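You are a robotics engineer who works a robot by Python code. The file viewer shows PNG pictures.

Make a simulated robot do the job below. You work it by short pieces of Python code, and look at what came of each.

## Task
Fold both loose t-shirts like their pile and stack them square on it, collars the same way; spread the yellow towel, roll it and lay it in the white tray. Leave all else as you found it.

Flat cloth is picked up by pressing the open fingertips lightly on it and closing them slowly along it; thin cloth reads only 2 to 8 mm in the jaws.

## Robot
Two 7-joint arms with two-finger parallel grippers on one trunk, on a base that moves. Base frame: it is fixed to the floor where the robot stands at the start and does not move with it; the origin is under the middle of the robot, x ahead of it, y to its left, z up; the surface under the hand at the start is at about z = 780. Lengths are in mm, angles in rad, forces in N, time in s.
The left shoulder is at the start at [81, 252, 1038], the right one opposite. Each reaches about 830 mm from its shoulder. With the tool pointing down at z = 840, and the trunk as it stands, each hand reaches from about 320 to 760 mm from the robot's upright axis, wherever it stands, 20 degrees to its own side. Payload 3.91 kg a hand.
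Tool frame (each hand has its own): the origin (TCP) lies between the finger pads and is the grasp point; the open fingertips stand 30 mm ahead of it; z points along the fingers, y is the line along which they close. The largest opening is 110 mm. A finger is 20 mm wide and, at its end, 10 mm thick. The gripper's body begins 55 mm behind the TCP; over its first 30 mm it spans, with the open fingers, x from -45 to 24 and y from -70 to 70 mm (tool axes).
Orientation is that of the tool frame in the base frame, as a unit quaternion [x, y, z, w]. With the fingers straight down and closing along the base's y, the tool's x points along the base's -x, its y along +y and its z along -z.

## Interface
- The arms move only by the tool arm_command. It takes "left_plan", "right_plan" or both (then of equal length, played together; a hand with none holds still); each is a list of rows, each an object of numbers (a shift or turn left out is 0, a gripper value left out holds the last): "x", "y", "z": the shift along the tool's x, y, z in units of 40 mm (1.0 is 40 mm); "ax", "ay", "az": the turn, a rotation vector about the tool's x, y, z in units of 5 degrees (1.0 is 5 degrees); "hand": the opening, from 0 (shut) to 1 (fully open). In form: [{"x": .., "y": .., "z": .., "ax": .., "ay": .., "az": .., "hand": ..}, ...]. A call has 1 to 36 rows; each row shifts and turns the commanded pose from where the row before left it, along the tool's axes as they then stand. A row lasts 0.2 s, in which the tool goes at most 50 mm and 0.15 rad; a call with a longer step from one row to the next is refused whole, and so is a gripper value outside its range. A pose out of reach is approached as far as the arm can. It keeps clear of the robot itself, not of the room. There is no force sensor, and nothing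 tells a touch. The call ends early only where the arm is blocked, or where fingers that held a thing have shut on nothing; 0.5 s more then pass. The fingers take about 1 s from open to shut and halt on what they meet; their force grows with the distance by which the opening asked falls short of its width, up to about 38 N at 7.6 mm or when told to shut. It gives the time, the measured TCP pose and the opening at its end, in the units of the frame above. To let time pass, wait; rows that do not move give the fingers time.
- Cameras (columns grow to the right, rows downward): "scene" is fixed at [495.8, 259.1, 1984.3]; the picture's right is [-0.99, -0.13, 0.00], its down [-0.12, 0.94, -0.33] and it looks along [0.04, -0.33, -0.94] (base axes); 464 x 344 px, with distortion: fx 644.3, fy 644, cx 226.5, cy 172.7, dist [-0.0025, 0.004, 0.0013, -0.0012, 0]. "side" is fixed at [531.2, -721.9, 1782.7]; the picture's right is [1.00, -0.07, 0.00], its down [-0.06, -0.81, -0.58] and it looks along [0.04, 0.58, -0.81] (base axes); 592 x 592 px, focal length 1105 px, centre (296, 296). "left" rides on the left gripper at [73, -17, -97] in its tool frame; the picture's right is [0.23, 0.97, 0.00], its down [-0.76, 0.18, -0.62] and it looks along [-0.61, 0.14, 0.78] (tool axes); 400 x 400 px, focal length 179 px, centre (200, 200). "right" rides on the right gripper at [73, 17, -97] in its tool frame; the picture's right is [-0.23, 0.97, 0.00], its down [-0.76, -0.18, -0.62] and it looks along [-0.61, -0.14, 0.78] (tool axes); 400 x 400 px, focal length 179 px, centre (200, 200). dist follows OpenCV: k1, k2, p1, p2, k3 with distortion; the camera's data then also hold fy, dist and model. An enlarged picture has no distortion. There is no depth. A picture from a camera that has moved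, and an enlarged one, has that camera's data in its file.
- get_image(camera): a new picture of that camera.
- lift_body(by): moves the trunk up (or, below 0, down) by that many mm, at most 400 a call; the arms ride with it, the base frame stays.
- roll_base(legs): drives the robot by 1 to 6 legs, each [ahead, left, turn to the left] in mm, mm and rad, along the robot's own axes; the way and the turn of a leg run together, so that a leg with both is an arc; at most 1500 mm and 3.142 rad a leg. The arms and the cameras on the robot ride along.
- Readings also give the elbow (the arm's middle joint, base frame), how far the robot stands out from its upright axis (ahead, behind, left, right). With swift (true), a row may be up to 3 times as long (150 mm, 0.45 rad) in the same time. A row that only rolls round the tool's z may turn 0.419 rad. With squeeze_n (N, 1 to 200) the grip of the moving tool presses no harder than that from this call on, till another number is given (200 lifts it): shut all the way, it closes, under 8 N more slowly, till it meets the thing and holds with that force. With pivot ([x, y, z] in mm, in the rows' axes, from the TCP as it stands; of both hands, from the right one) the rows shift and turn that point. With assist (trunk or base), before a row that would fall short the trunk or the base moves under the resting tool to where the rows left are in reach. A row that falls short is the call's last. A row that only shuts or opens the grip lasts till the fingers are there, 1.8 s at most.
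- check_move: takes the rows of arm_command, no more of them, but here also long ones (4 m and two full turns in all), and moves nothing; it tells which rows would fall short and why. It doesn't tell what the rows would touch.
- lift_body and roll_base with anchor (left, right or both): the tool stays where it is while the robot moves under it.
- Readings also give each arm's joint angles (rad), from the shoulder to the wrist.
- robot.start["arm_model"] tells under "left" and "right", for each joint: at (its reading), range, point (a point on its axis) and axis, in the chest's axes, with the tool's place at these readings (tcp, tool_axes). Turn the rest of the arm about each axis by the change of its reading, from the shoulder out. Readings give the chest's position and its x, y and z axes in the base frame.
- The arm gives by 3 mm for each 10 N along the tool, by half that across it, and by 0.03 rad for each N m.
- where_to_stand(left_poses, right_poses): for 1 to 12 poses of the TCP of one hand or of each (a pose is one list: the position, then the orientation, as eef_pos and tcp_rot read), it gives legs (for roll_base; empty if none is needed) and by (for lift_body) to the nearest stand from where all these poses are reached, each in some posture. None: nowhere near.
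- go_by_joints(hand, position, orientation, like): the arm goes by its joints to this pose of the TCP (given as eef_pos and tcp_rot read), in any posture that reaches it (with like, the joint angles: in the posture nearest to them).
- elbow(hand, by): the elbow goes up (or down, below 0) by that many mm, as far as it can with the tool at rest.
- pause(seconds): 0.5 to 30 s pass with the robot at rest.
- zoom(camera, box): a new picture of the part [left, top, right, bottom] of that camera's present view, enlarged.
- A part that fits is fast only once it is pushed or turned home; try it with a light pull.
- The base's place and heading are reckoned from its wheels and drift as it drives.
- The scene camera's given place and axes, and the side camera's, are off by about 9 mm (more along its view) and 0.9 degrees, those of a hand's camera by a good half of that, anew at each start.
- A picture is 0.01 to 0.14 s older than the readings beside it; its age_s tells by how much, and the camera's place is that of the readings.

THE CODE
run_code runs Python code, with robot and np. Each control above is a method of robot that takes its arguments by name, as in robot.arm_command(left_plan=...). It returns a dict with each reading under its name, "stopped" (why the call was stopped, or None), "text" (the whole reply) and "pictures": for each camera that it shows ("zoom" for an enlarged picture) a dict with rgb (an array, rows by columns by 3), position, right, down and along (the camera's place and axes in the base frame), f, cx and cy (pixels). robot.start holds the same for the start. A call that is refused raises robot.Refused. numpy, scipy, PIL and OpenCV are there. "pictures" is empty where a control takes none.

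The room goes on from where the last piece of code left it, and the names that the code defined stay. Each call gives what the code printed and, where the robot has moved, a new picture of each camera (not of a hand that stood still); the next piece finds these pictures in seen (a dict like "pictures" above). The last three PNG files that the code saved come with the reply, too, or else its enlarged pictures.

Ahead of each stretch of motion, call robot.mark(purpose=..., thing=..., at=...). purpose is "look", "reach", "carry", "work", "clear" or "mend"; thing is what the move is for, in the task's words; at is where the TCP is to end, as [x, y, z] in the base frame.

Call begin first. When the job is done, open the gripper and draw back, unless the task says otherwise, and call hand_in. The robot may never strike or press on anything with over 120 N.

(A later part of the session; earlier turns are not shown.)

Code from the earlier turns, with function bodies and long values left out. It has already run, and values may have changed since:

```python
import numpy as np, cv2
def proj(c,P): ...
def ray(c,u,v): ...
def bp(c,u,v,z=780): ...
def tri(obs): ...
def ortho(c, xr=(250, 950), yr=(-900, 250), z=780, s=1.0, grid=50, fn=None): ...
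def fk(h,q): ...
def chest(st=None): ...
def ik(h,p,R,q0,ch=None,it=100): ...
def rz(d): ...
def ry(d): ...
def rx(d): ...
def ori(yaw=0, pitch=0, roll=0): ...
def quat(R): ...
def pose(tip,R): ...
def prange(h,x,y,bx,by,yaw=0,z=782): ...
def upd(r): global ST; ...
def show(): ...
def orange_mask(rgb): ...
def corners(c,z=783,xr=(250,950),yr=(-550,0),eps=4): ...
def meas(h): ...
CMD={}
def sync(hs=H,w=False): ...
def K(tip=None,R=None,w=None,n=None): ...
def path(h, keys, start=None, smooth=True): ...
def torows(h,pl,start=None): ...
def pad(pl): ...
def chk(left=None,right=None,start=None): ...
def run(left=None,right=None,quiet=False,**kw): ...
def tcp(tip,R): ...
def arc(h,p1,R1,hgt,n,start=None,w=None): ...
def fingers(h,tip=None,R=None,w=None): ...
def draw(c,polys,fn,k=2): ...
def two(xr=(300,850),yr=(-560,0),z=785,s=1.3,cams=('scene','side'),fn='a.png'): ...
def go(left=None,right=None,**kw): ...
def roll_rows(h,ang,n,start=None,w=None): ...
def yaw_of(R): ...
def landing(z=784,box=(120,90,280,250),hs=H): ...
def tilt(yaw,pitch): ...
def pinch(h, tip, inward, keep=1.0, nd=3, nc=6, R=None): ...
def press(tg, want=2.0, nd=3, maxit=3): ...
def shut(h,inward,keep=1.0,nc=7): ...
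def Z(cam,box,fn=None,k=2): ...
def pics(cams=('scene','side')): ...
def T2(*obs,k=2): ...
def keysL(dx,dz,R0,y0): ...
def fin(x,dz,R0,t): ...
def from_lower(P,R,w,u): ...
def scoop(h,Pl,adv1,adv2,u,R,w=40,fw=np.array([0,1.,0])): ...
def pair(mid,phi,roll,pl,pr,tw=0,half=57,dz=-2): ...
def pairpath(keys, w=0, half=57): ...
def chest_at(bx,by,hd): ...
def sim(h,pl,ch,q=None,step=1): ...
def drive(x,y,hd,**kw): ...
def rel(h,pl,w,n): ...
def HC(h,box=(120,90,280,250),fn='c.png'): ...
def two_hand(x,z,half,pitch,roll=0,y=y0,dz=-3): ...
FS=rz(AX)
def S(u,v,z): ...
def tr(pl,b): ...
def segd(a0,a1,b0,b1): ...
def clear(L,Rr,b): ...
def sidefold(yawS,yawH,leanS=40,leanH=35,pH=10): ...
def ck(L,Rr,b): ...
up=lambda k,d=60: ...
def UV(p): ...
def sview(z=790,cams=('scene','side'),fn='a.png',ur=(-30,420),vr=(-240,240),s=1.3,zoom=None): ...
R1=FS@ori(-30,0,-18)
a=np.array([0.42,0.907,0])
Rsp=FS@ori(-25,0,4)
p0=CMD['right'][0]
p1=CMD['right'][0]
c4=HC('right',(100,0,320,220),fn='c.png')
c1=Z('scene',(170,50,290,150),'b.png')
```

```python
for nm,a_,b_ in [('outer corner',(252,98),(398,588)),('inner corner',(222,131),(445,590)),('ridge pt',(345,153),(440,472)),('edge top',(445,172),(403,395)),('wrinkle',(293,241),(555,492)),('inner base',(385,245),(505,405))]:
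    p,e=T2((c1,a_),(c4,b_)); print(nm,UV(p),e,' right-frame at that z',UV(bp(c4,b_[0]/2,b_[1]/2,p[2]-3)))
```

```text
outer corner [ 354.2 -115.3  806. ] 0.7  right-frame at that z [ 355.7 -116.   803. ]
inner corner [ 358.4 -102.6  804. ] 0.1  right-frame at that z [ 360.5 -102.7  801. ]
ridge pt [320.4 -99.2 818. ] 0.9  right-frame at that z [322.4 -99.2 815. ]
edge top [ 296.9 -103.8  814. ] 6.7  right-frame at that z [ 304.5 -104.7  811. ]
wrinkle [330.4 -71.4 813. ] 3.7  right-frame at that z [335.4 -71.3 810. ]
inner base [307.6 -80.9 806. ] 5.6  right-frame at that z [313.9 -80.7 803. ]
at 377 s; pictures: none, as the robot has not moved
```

```python
robot.mark(purpose='reach',thing='blue t-shirt',at=[626,-366,820])
Lp=path('left',[K(S(358,58,812),n=2),K(S(352,100,850),FS@rx(-12)@ori(-90,0),34,n=14)])
Rp=path('right',[K(S(346,-107,825),FS@ori(3,0,0),38,n=3),K(S(346,-107,788),n=3),K(n=1)])
Rp+=path('right',[K(S(346,-104,788),w=0,n=6),K(n=1)],start=Rp[-1],smooth=False)
go(Lp,Rp)
c4=HC('right',(100,60,320,280),fn='c.png'); c1=Z('scene',(150,50,270,170),'b.png')
```

```text
left tip [ 664.2 -160.9  850.8] err [0.2 0.9 0.8] rot err 0.2 w 34.4 q [ 2.22  0.34 -1.6   1.07  1.78 -1.45 -0.85]
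right tip [ 627.2 -363.1  788.4] err [-0.4 -0.6  0.4] rot err 0.3 w 1.5 q [ 2.18  0.22 -1.72  1.02 -1.48  1.45 -2.4 ]
t 380.6 chest [65.4, -176.6, 1050.0]
at 381 s; pictures: scene, right, left, side, c.png, b.png
```

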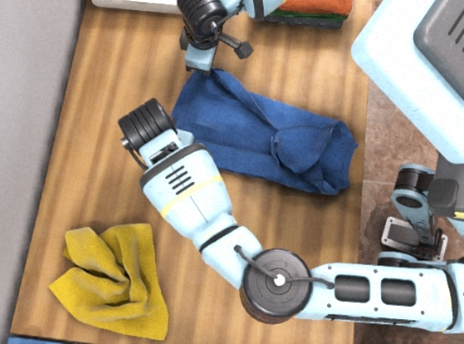

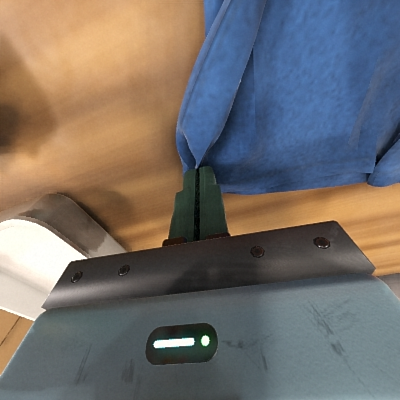

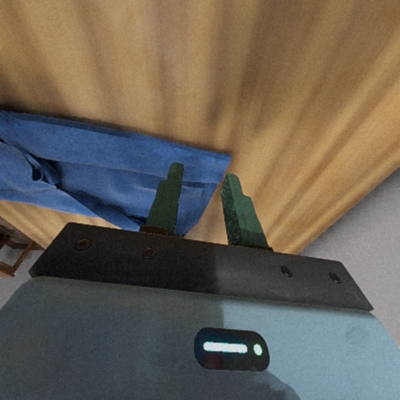

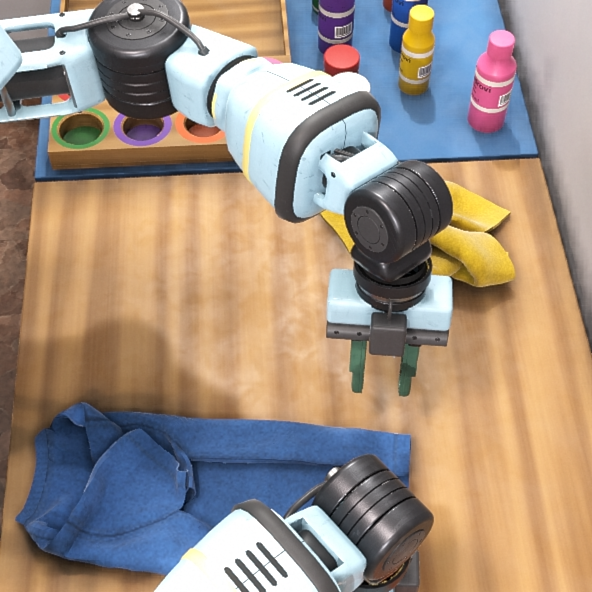

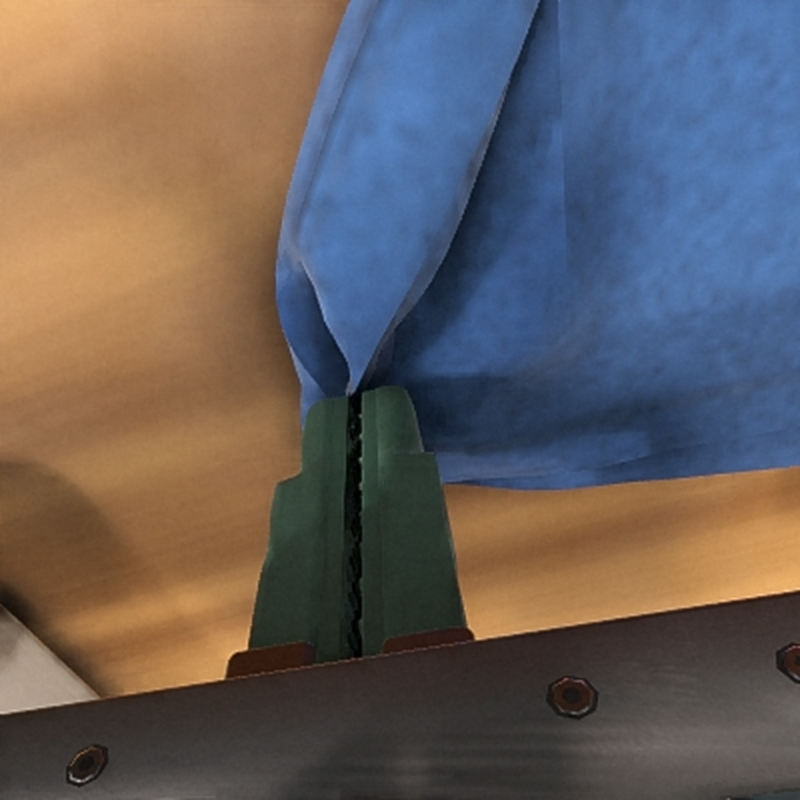

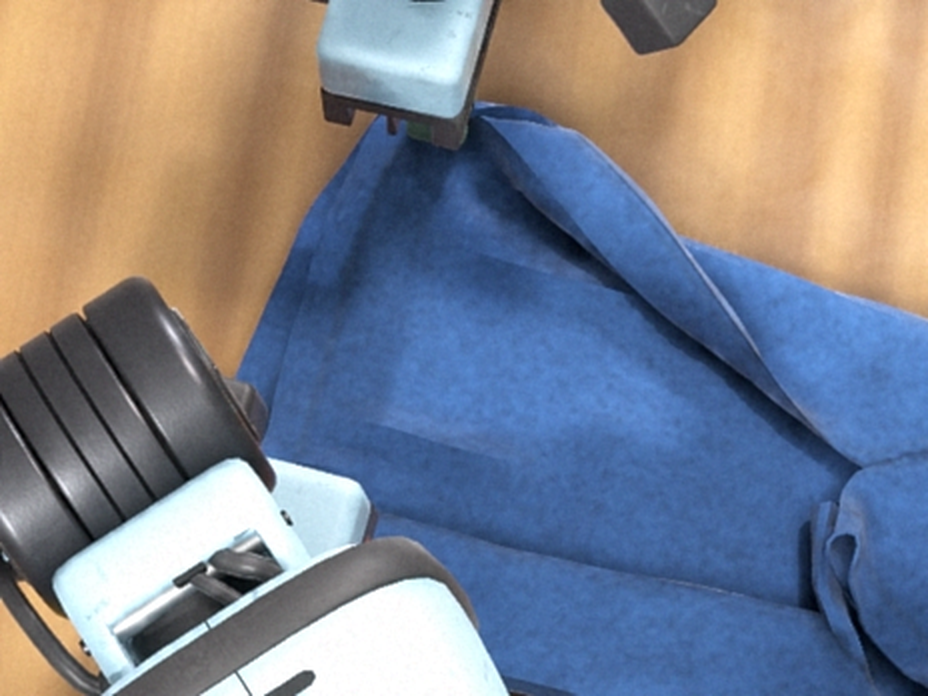

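```python
robot.mark(purpose='work',thing='blue t-shirt',at=[640,-300,830])
go(None,arc('right',S(352,-42,803),FS@ori(0,4,-8),22,8))
c4=HC('right',(60,0,320,260),fn='c.png'); c1=Z('scene',(150,50,270,170),'b.png')
sview(788,cams=('scene','right'),s=2,ur=(150,420),vr=(-150,150))
```

```text
right tip [ 642.4 -302.1  803.5] err [-0.3  0.1  0.5] rot err 0.2 w 1.5 q [ 2.21 -0.02 -1.77  0.83 -1.54  1.52 -2.29]
t 382.5 chest [65.5, -176.4, 1050.0]
at 383 s; pictures: scene, right, side, c.png, b.png, a.png
```

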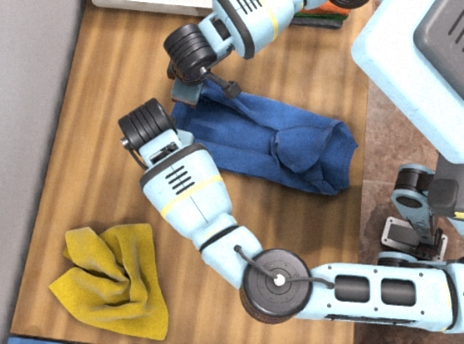

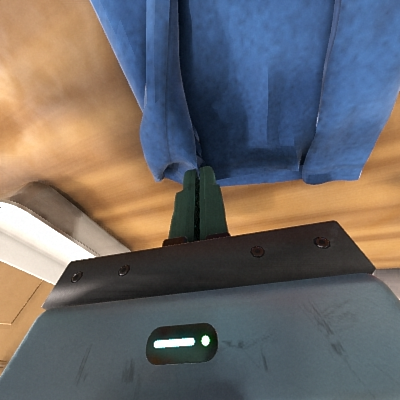

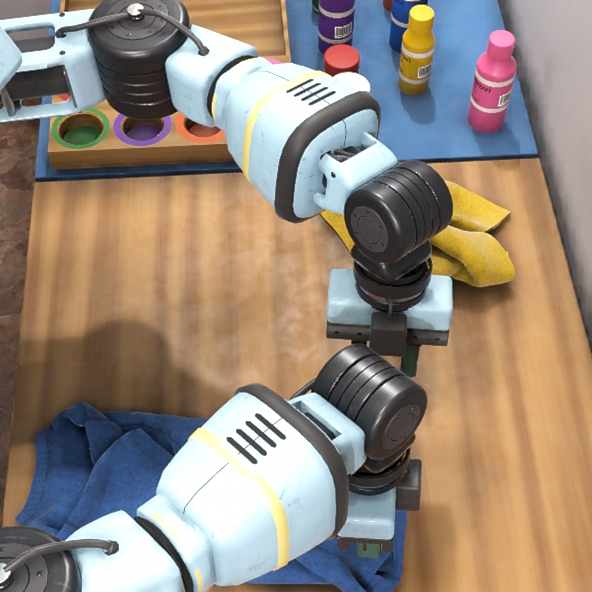

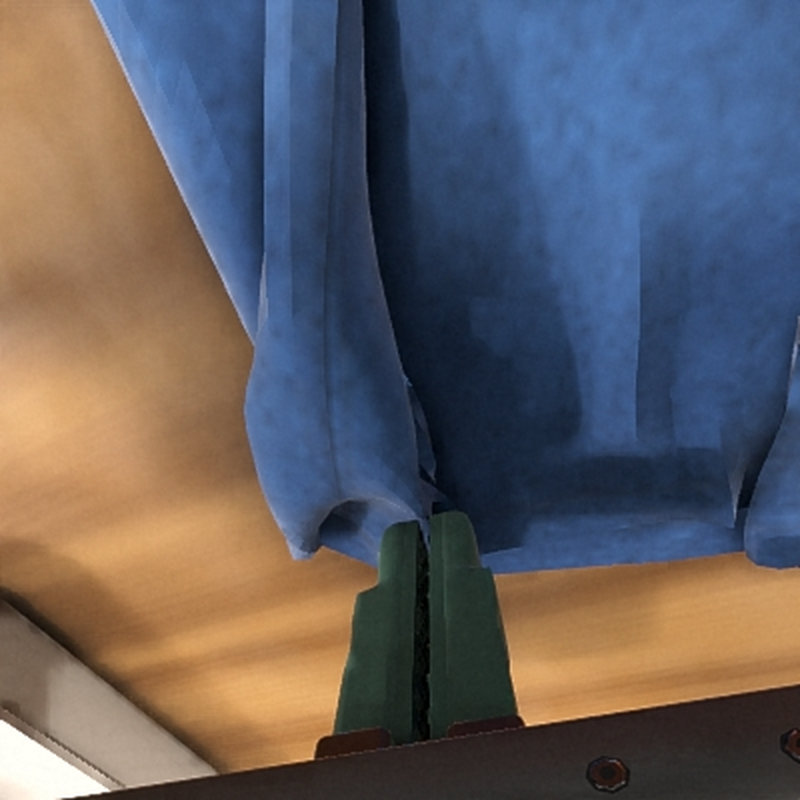

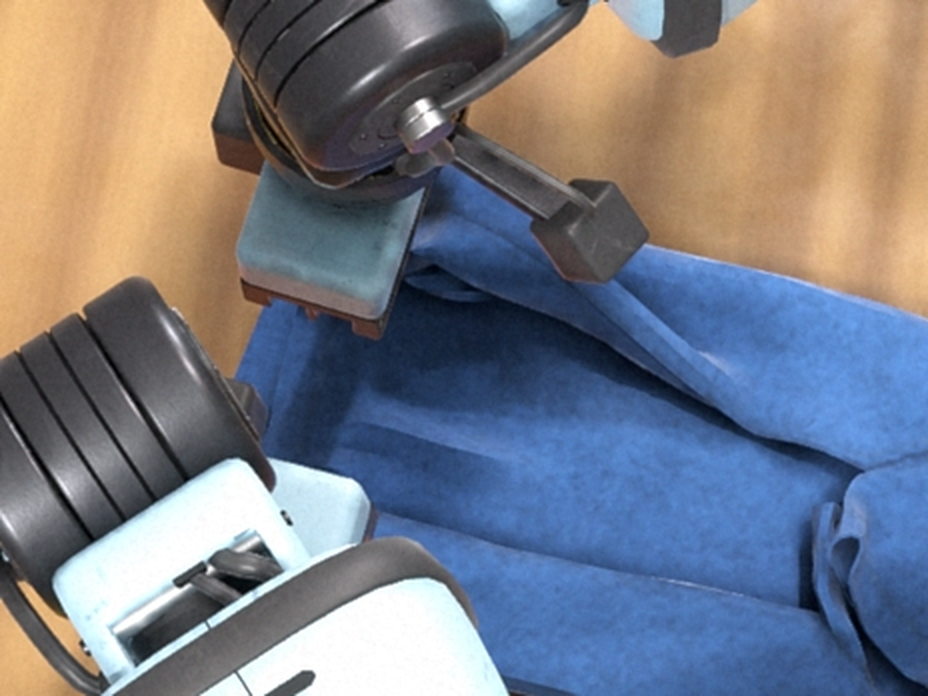

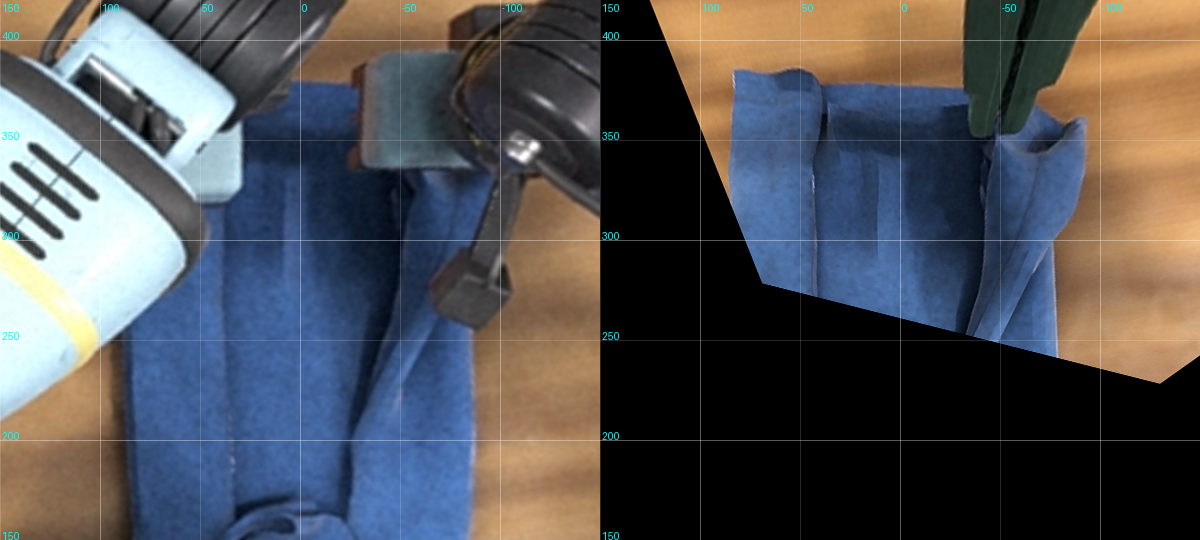

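```python
go(None,path('right',[K(S(356,-29,799),FS@ori(0,6,-8),n=3),K(n=1)]))
c4=HC('right',(60,0,320,260),fn='c.png'); c3=HC('left',(100,100,300,300),fn='b.png')
sview(788,cams=('scene','right'),s=2,ur=(150,420),vr=(-150,150))
```

```text
right tip [ 648.7 -291.   799.6] err [ 0.  -1.1  0.6] rot err 0.2 w 1.5 q [ 2.2  -0.06 -1.78  0.81 -1.57  1.49 -2.27]
t 384.3 chest [65.3, -176.6, 1050.0]
at 384 s; pictures: scene, right, side, c.png, b.png, a.png
```

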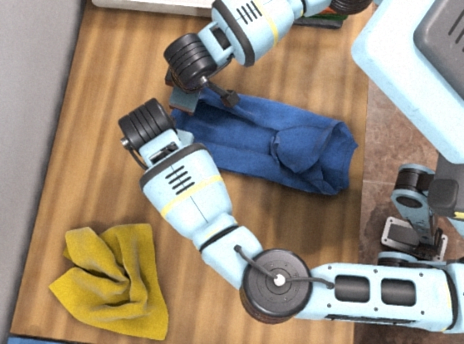

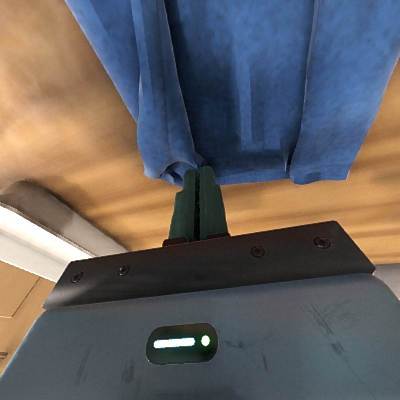

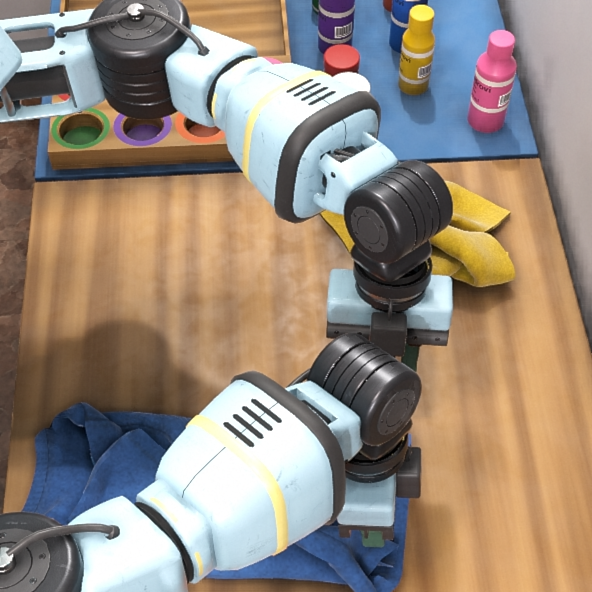

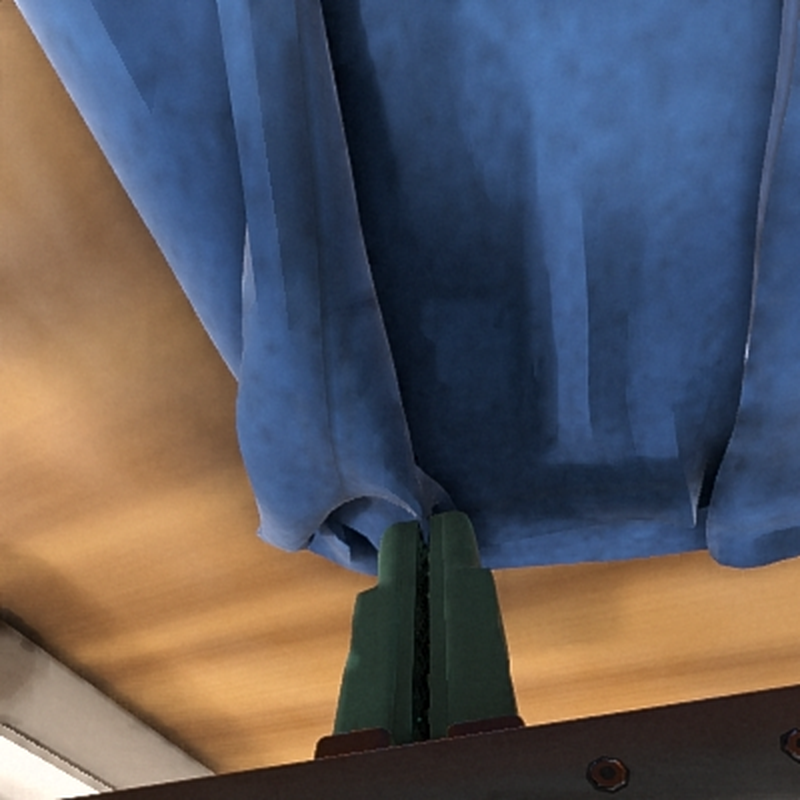

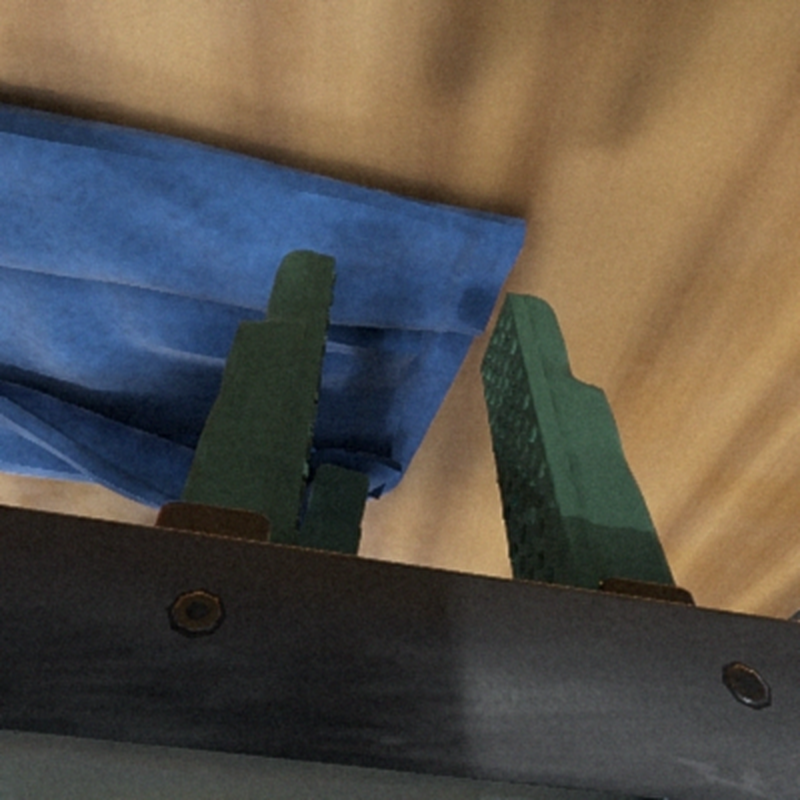

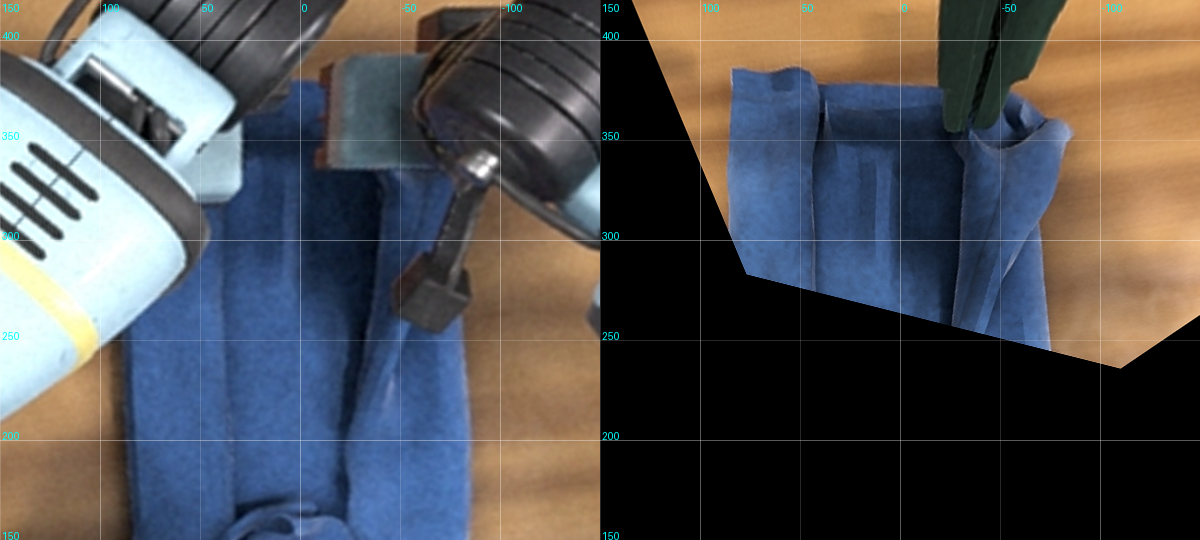

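```python
robot.mark(purpose='clear',thing='blue t-shirt',at=[640,-350,880])
go(None,path('right',[K(S(356,-26,795),w=0,n=1),K(S(356,-20,795),w=16,n=3),K(S(356,-20,828),FS@ori(0,6,-4),w=18,n=3),K(S(352,-100,850),FS@ori(0,4,14),w=30,n=4)]))
c4=HC('right',(100,0,360,260),fn='c.png'); c1=Z('scene',(160,60,280,180),'b.png')
sview(790,cams=('scene','right'),s=2,ur=(150,420),vr=(-150,150))
```

```text
right tip [ 633.8 -360.   851.4] err [-0.3 -0.5  1.4] rot err 0.4 w 30.0 q [ 2.22  0.37 -1.61  1.16 -1.38  1.36 -2.37]
t 386.9 chest [65.2, -176.6, 1050.5]
at 387 s; pictures: scene, right, side, c.png, b.png, a.png
```

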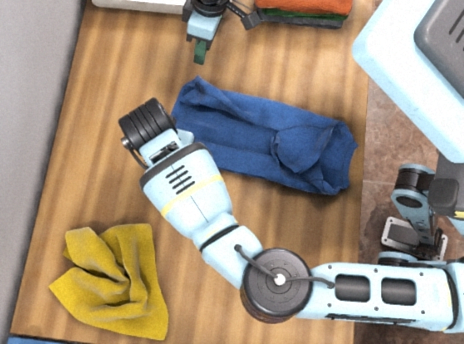

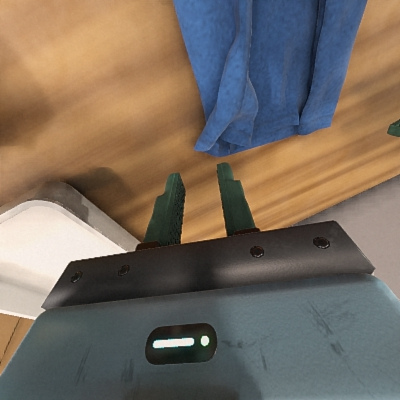

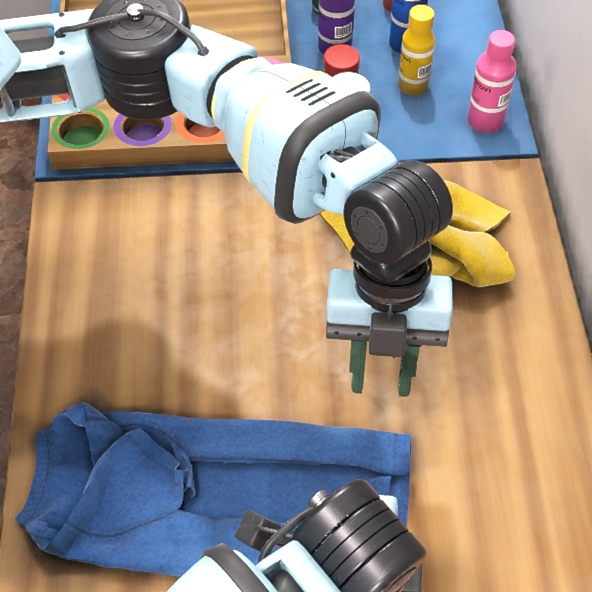

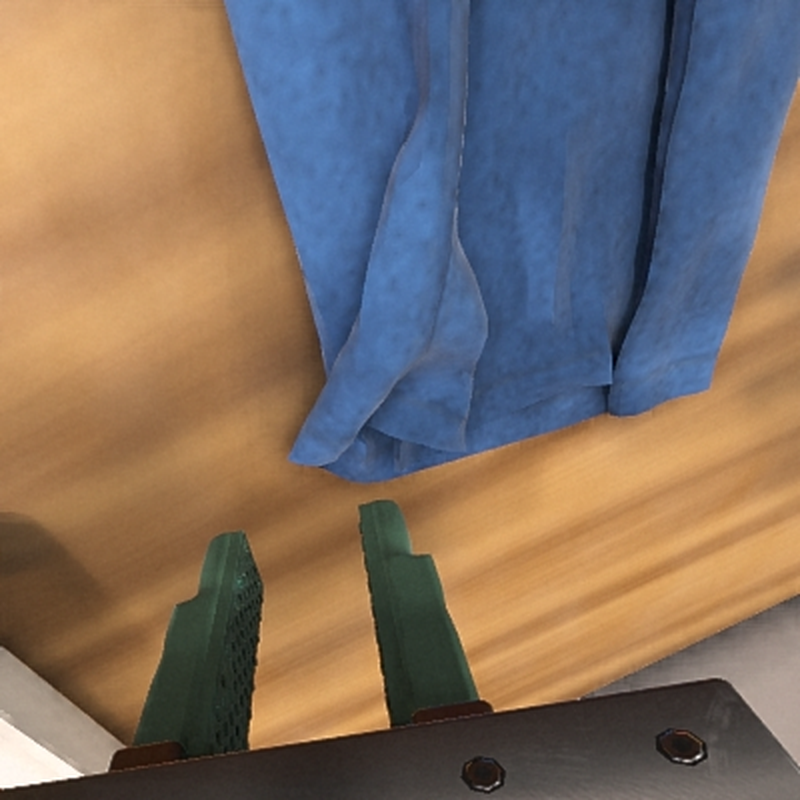

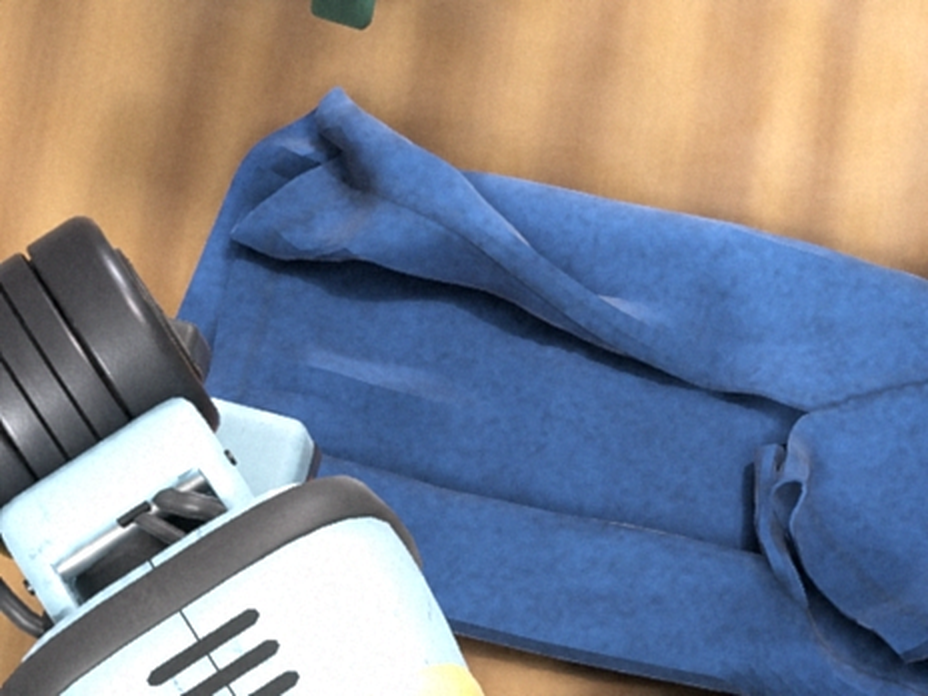

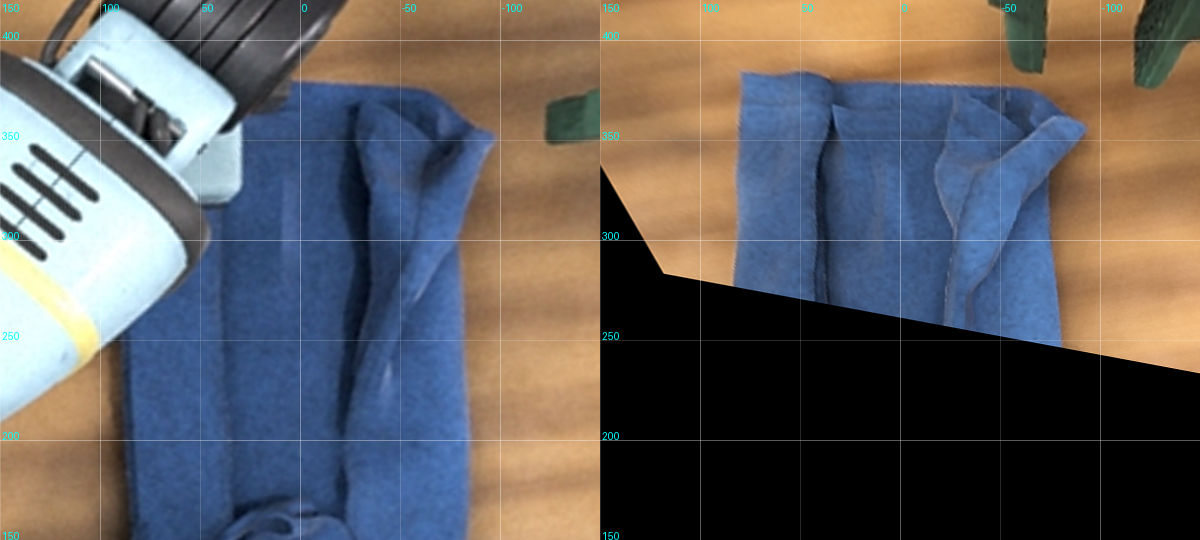

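```python
for nm,a_,b_ in [('outer corner',(338,89),(290,460)),('back corner',(231,236),(467,450)),('ridge/flap crossing',(462,172),(328,375)),('seam valley',(355,188),(400,380))]:
    p,e=T2((c1,a_),(c4,b_)); print(nm,UV(p),e,' right-frame at that z',UV(bp(c4,b_[0]/2,b_[1]/2,p[2]-3)))
```

```text
outer corner [350.9 -93.6 799. ] 1.3  right-frame at that z [353.4 -93.5 796. ]
back corner [370.5 -28.9 797. ] 0.9  right-frame at that z [372.8 -27.4 794. ]
ridge/flap crossing [310.6 -74.4 808. ] 14.7  right-frame at that z [327.  -76.8 805. ]
seam valley [332.9 -54.8 806. ] 1.8  right-frame at that z [336.1 -53.7 803. ]
at 387 s; pictures: none, as the robot has not moved
```

```python
robot.mark(purpose='reach',thing='blue t-shirt',at=[650,-255,820])
RL=lambda p=0,r=11: FS@rx(-r)@tilt(-90,p)
RR=lambda p=0,r=11: FS@rx(r)@tilt(-90,p)
Rp=path('right',[K(S(341,-118,815),RR(),34,n=13),K(S(341,-112,792),n=2),K(S(341,-52,792),n=6),K(n=1)])
Lp=path('left',[K(n=12),K(S(358,63,812),RL(),34,n=8)])
go(Lp,Rp)
landing(786); c1=Z('scene',(150,60,270,180),'c.png')
```

```text
left tip [ 664.5 -198.2  812.7] err [0.1 1.1 0.7] rot err 0.2 w 34.4 q [ 2.15  0.22 -1.61  0.95  1.74 -1.41 -0.85]
right tip [ 630.7 -310.6  792.9] err [ 0.3 -0.2  0.9] rot err 0.3 w 32.9 q [ 2.18  0.21 -1.73  1.04 -1.34  1.31 -0.77]
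t 391.5 chest [65.5, -176.4, 1049.7]
at 391 s; pictures: scene, right, left, side, a.png, b.png, c.png
```

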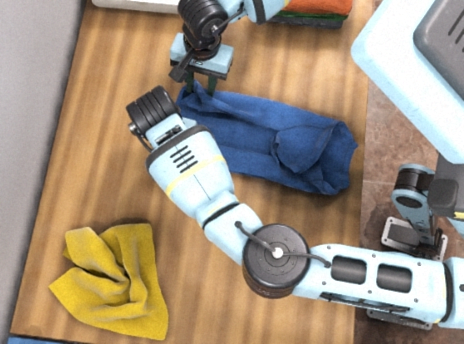

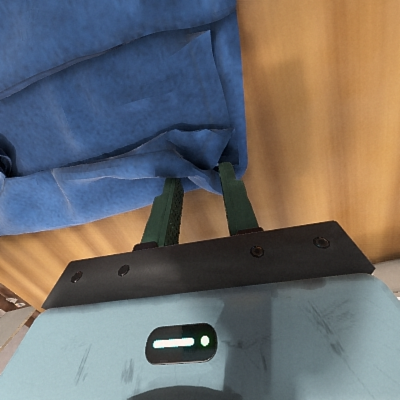

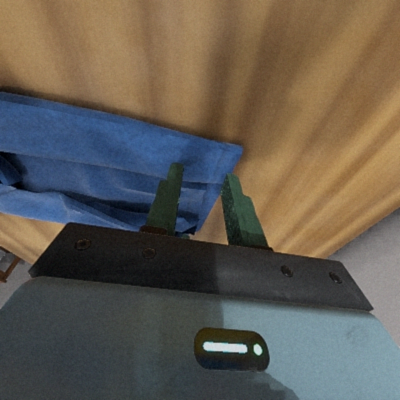

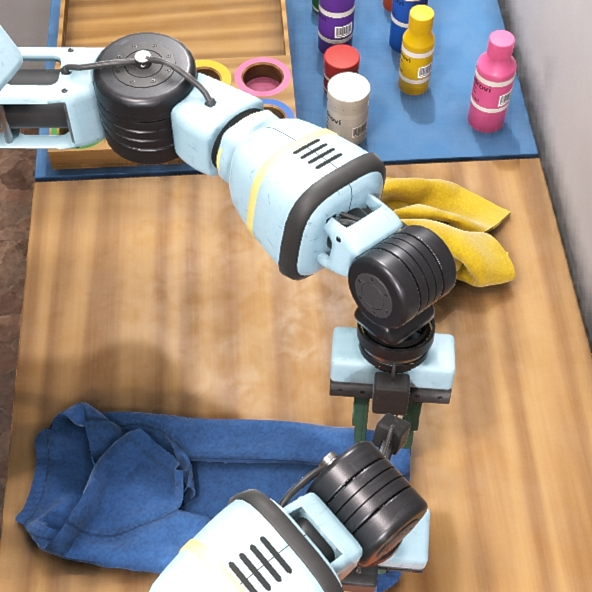

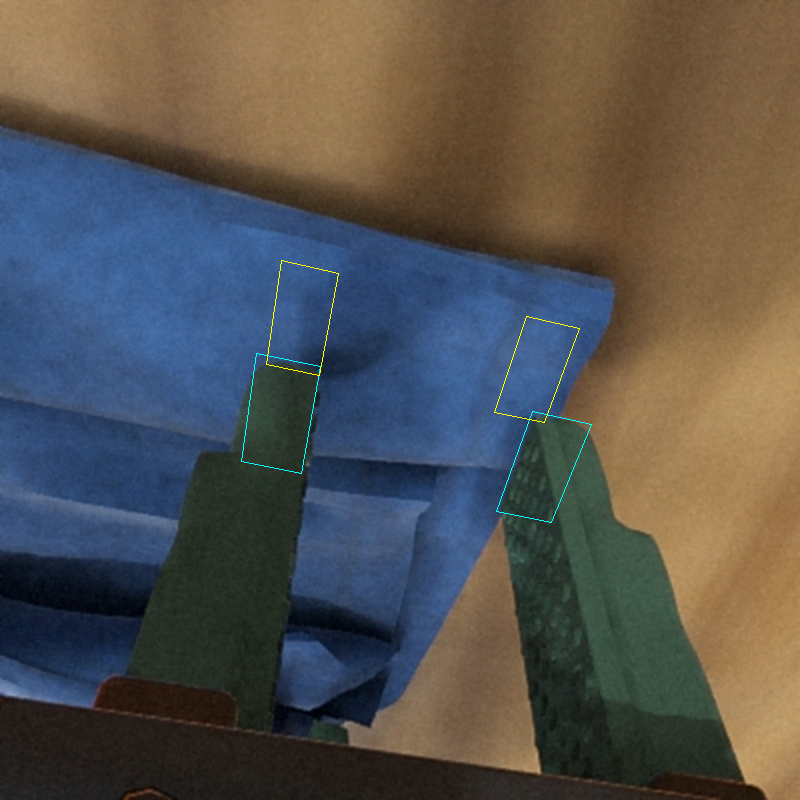

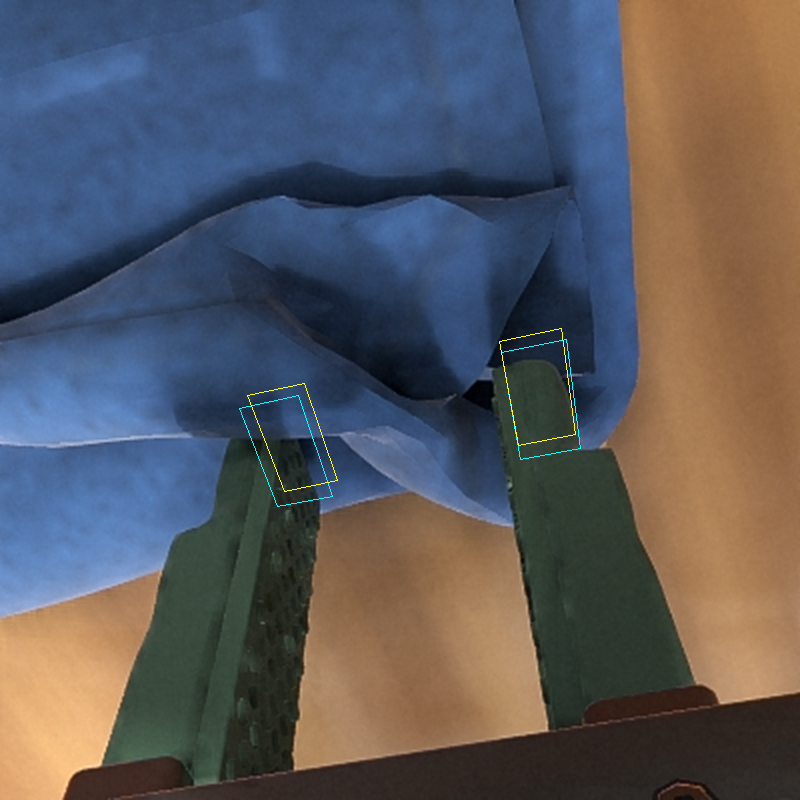

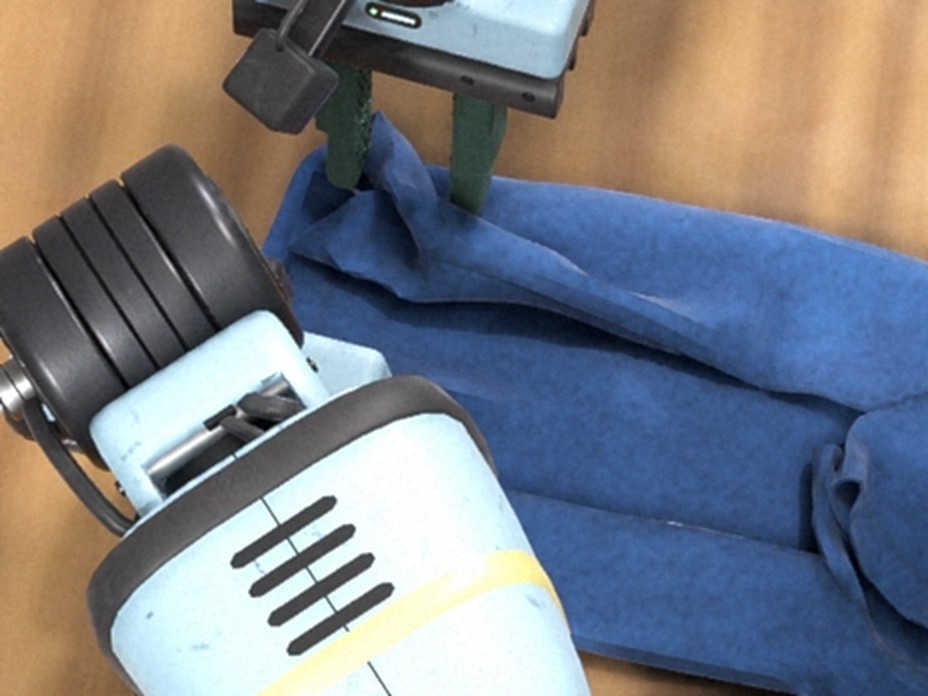

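```python
press({'left':S(358,63,785),'right':S(341,-52,781)})
nu=(FS@[-1,0,0])[:2]
go(shut('left',nu,keep=0.8),shut('right',nu,keep=0.8))
c3=HC('left',(100,80,300,280),fn='a.png'); c4=HC('right',(100,60,320,280),fn='b.png'); c1=Z('scene',(150,60,270,180),'c.png')
print(UV(meas('left')[0]),UV(meas('right')[0]))
```

```text
held back {'left': np.float64(2.1), 'right': np.float64(1.1)} {'left': np.float64(787.1), 'right': np.float64(782.1)}
left tip [ 653.1 -197.2  787. ] err [0.5 0.3 2. ] rot err 0.3 w 4.1 q [ 2.13  0.25 -1.65  1.04  1.73 -1.35 -0.8 ]
right tip [ 618.6 -309.5  782.2] err [ 0.1 -0.8  1.2] rot err 0.2 w 4.1 q [ 2.17  0.24 -1.74  1.12 -1.36  1.29 -0.73]
t 394.4 chest [65.4, -176.5, 1049.6]
[346.5  63.4 787. ] [329.2 -52.8 782.2]
at 395 s; pictures: scene, right, left, side, a.png, b.png, c.png
```

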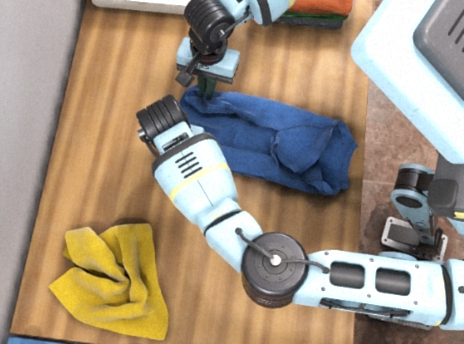

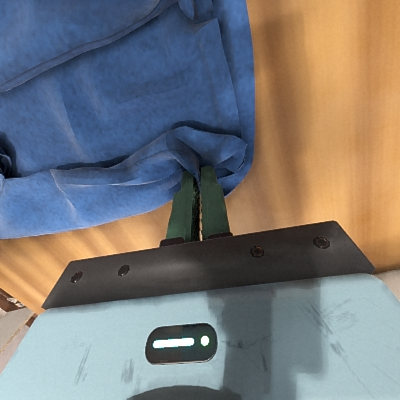

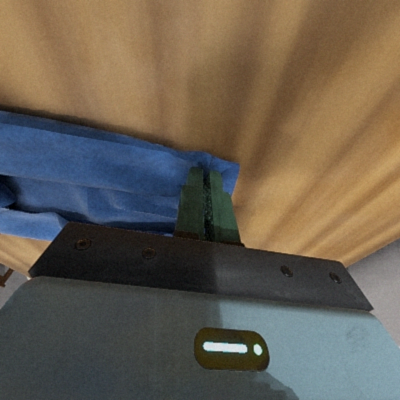

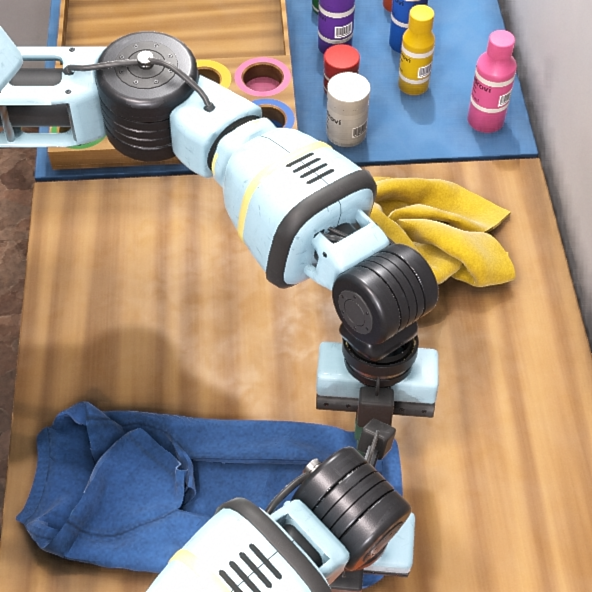

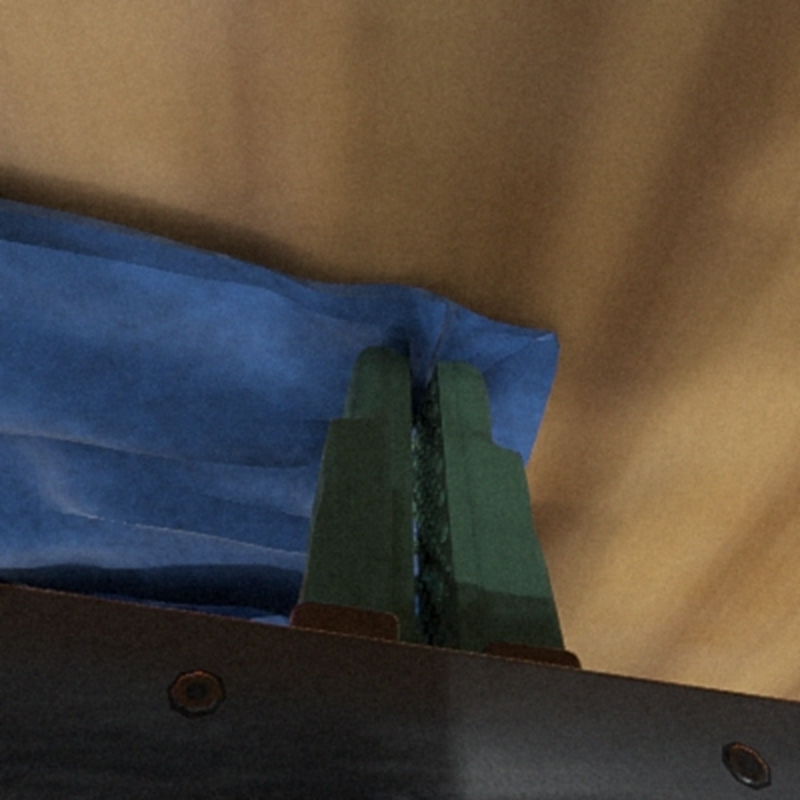

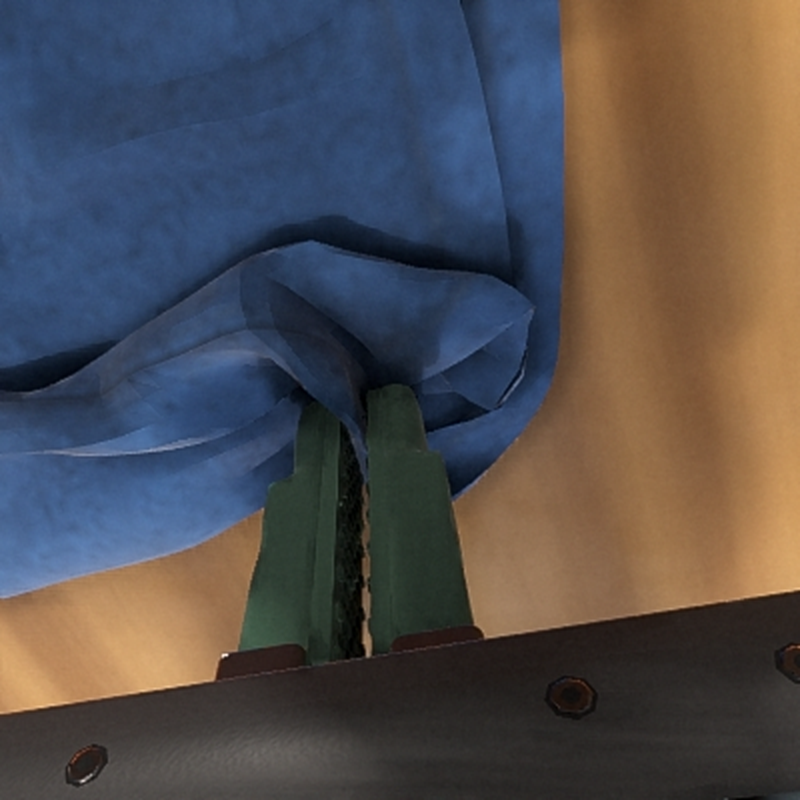

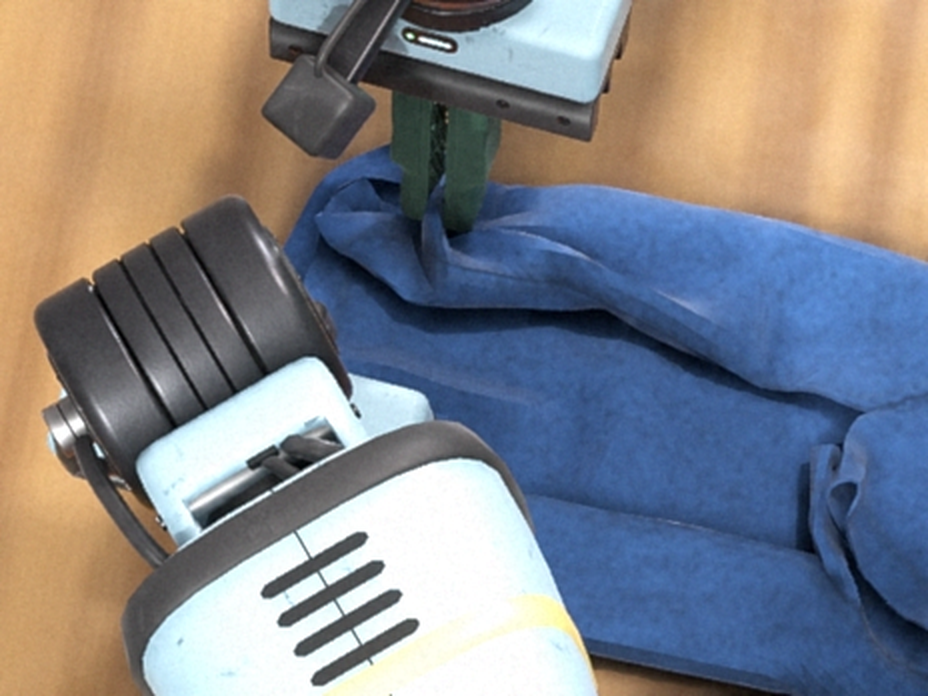

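```python
robot.mark(purpose='work',thing='blue t-shirt',at=[375,-215,840])
def fold_arc(h,t0,t1,n,u0,u1,v0,v1,z0,z1,hgt,Rf):
    out=[]
    for t in np.linspace(t0,t1,n+1)[1:]:
        s=0.5-0.5*np.cos(np.pi*t); s=0.75*s+0.25*t
        out.append((S(u0+(u1-u0)*s,v0+(v1-v0)*t,z0+(z1-z0)*s+hgt*np.sin(np.pi*t)),Rf(t),0))
    return out
FL=lambda t0,t1,n: fold_arc('left',t0,t1,n,346,70,63,63,786,815,112,lambda t:RL(14*np.sin(np.pi*t*0.85)))
FR=lambda t0,t1,n: fold_arc('right',t0,t1,n,329,86,-52,-54,782,811,99,lambda t:RR(14*np.sin(np.pi*t*0.85)))
chk(FL(0,1,20),FR(0,1,20))
go(FL(0,.15,4),FR(0,.15,4))
c3=HC('left',(60,60,320,320),fn='a.png'); c4=HC('right',(60,20,340,300),fn='b.png'); c1=Z('scene',(150,60,290,200),'c.png')
```

```text
check: every row is in reach
left tip [ 630.8 -193.3  839.7] err [-0.3  0.9  0.6] rot err 0.2 w 3.7 q [ 2.22  0.36 -1.63  1.31  1.67 -1.35 -0.62]
right tip [ 600.5 -306.2  829.5] err [ 0.8 -0.2  0.2] rot err 0.3 w 4.1 q [ 2.28  0.33 -1.75  1.35 -1.4   1.25 -0.56]
t 395.8 chest [65.5, -176.5, 1050.1]
at 396 s; pictures: scene, right, left, side, a.png, b.png, c.png
```

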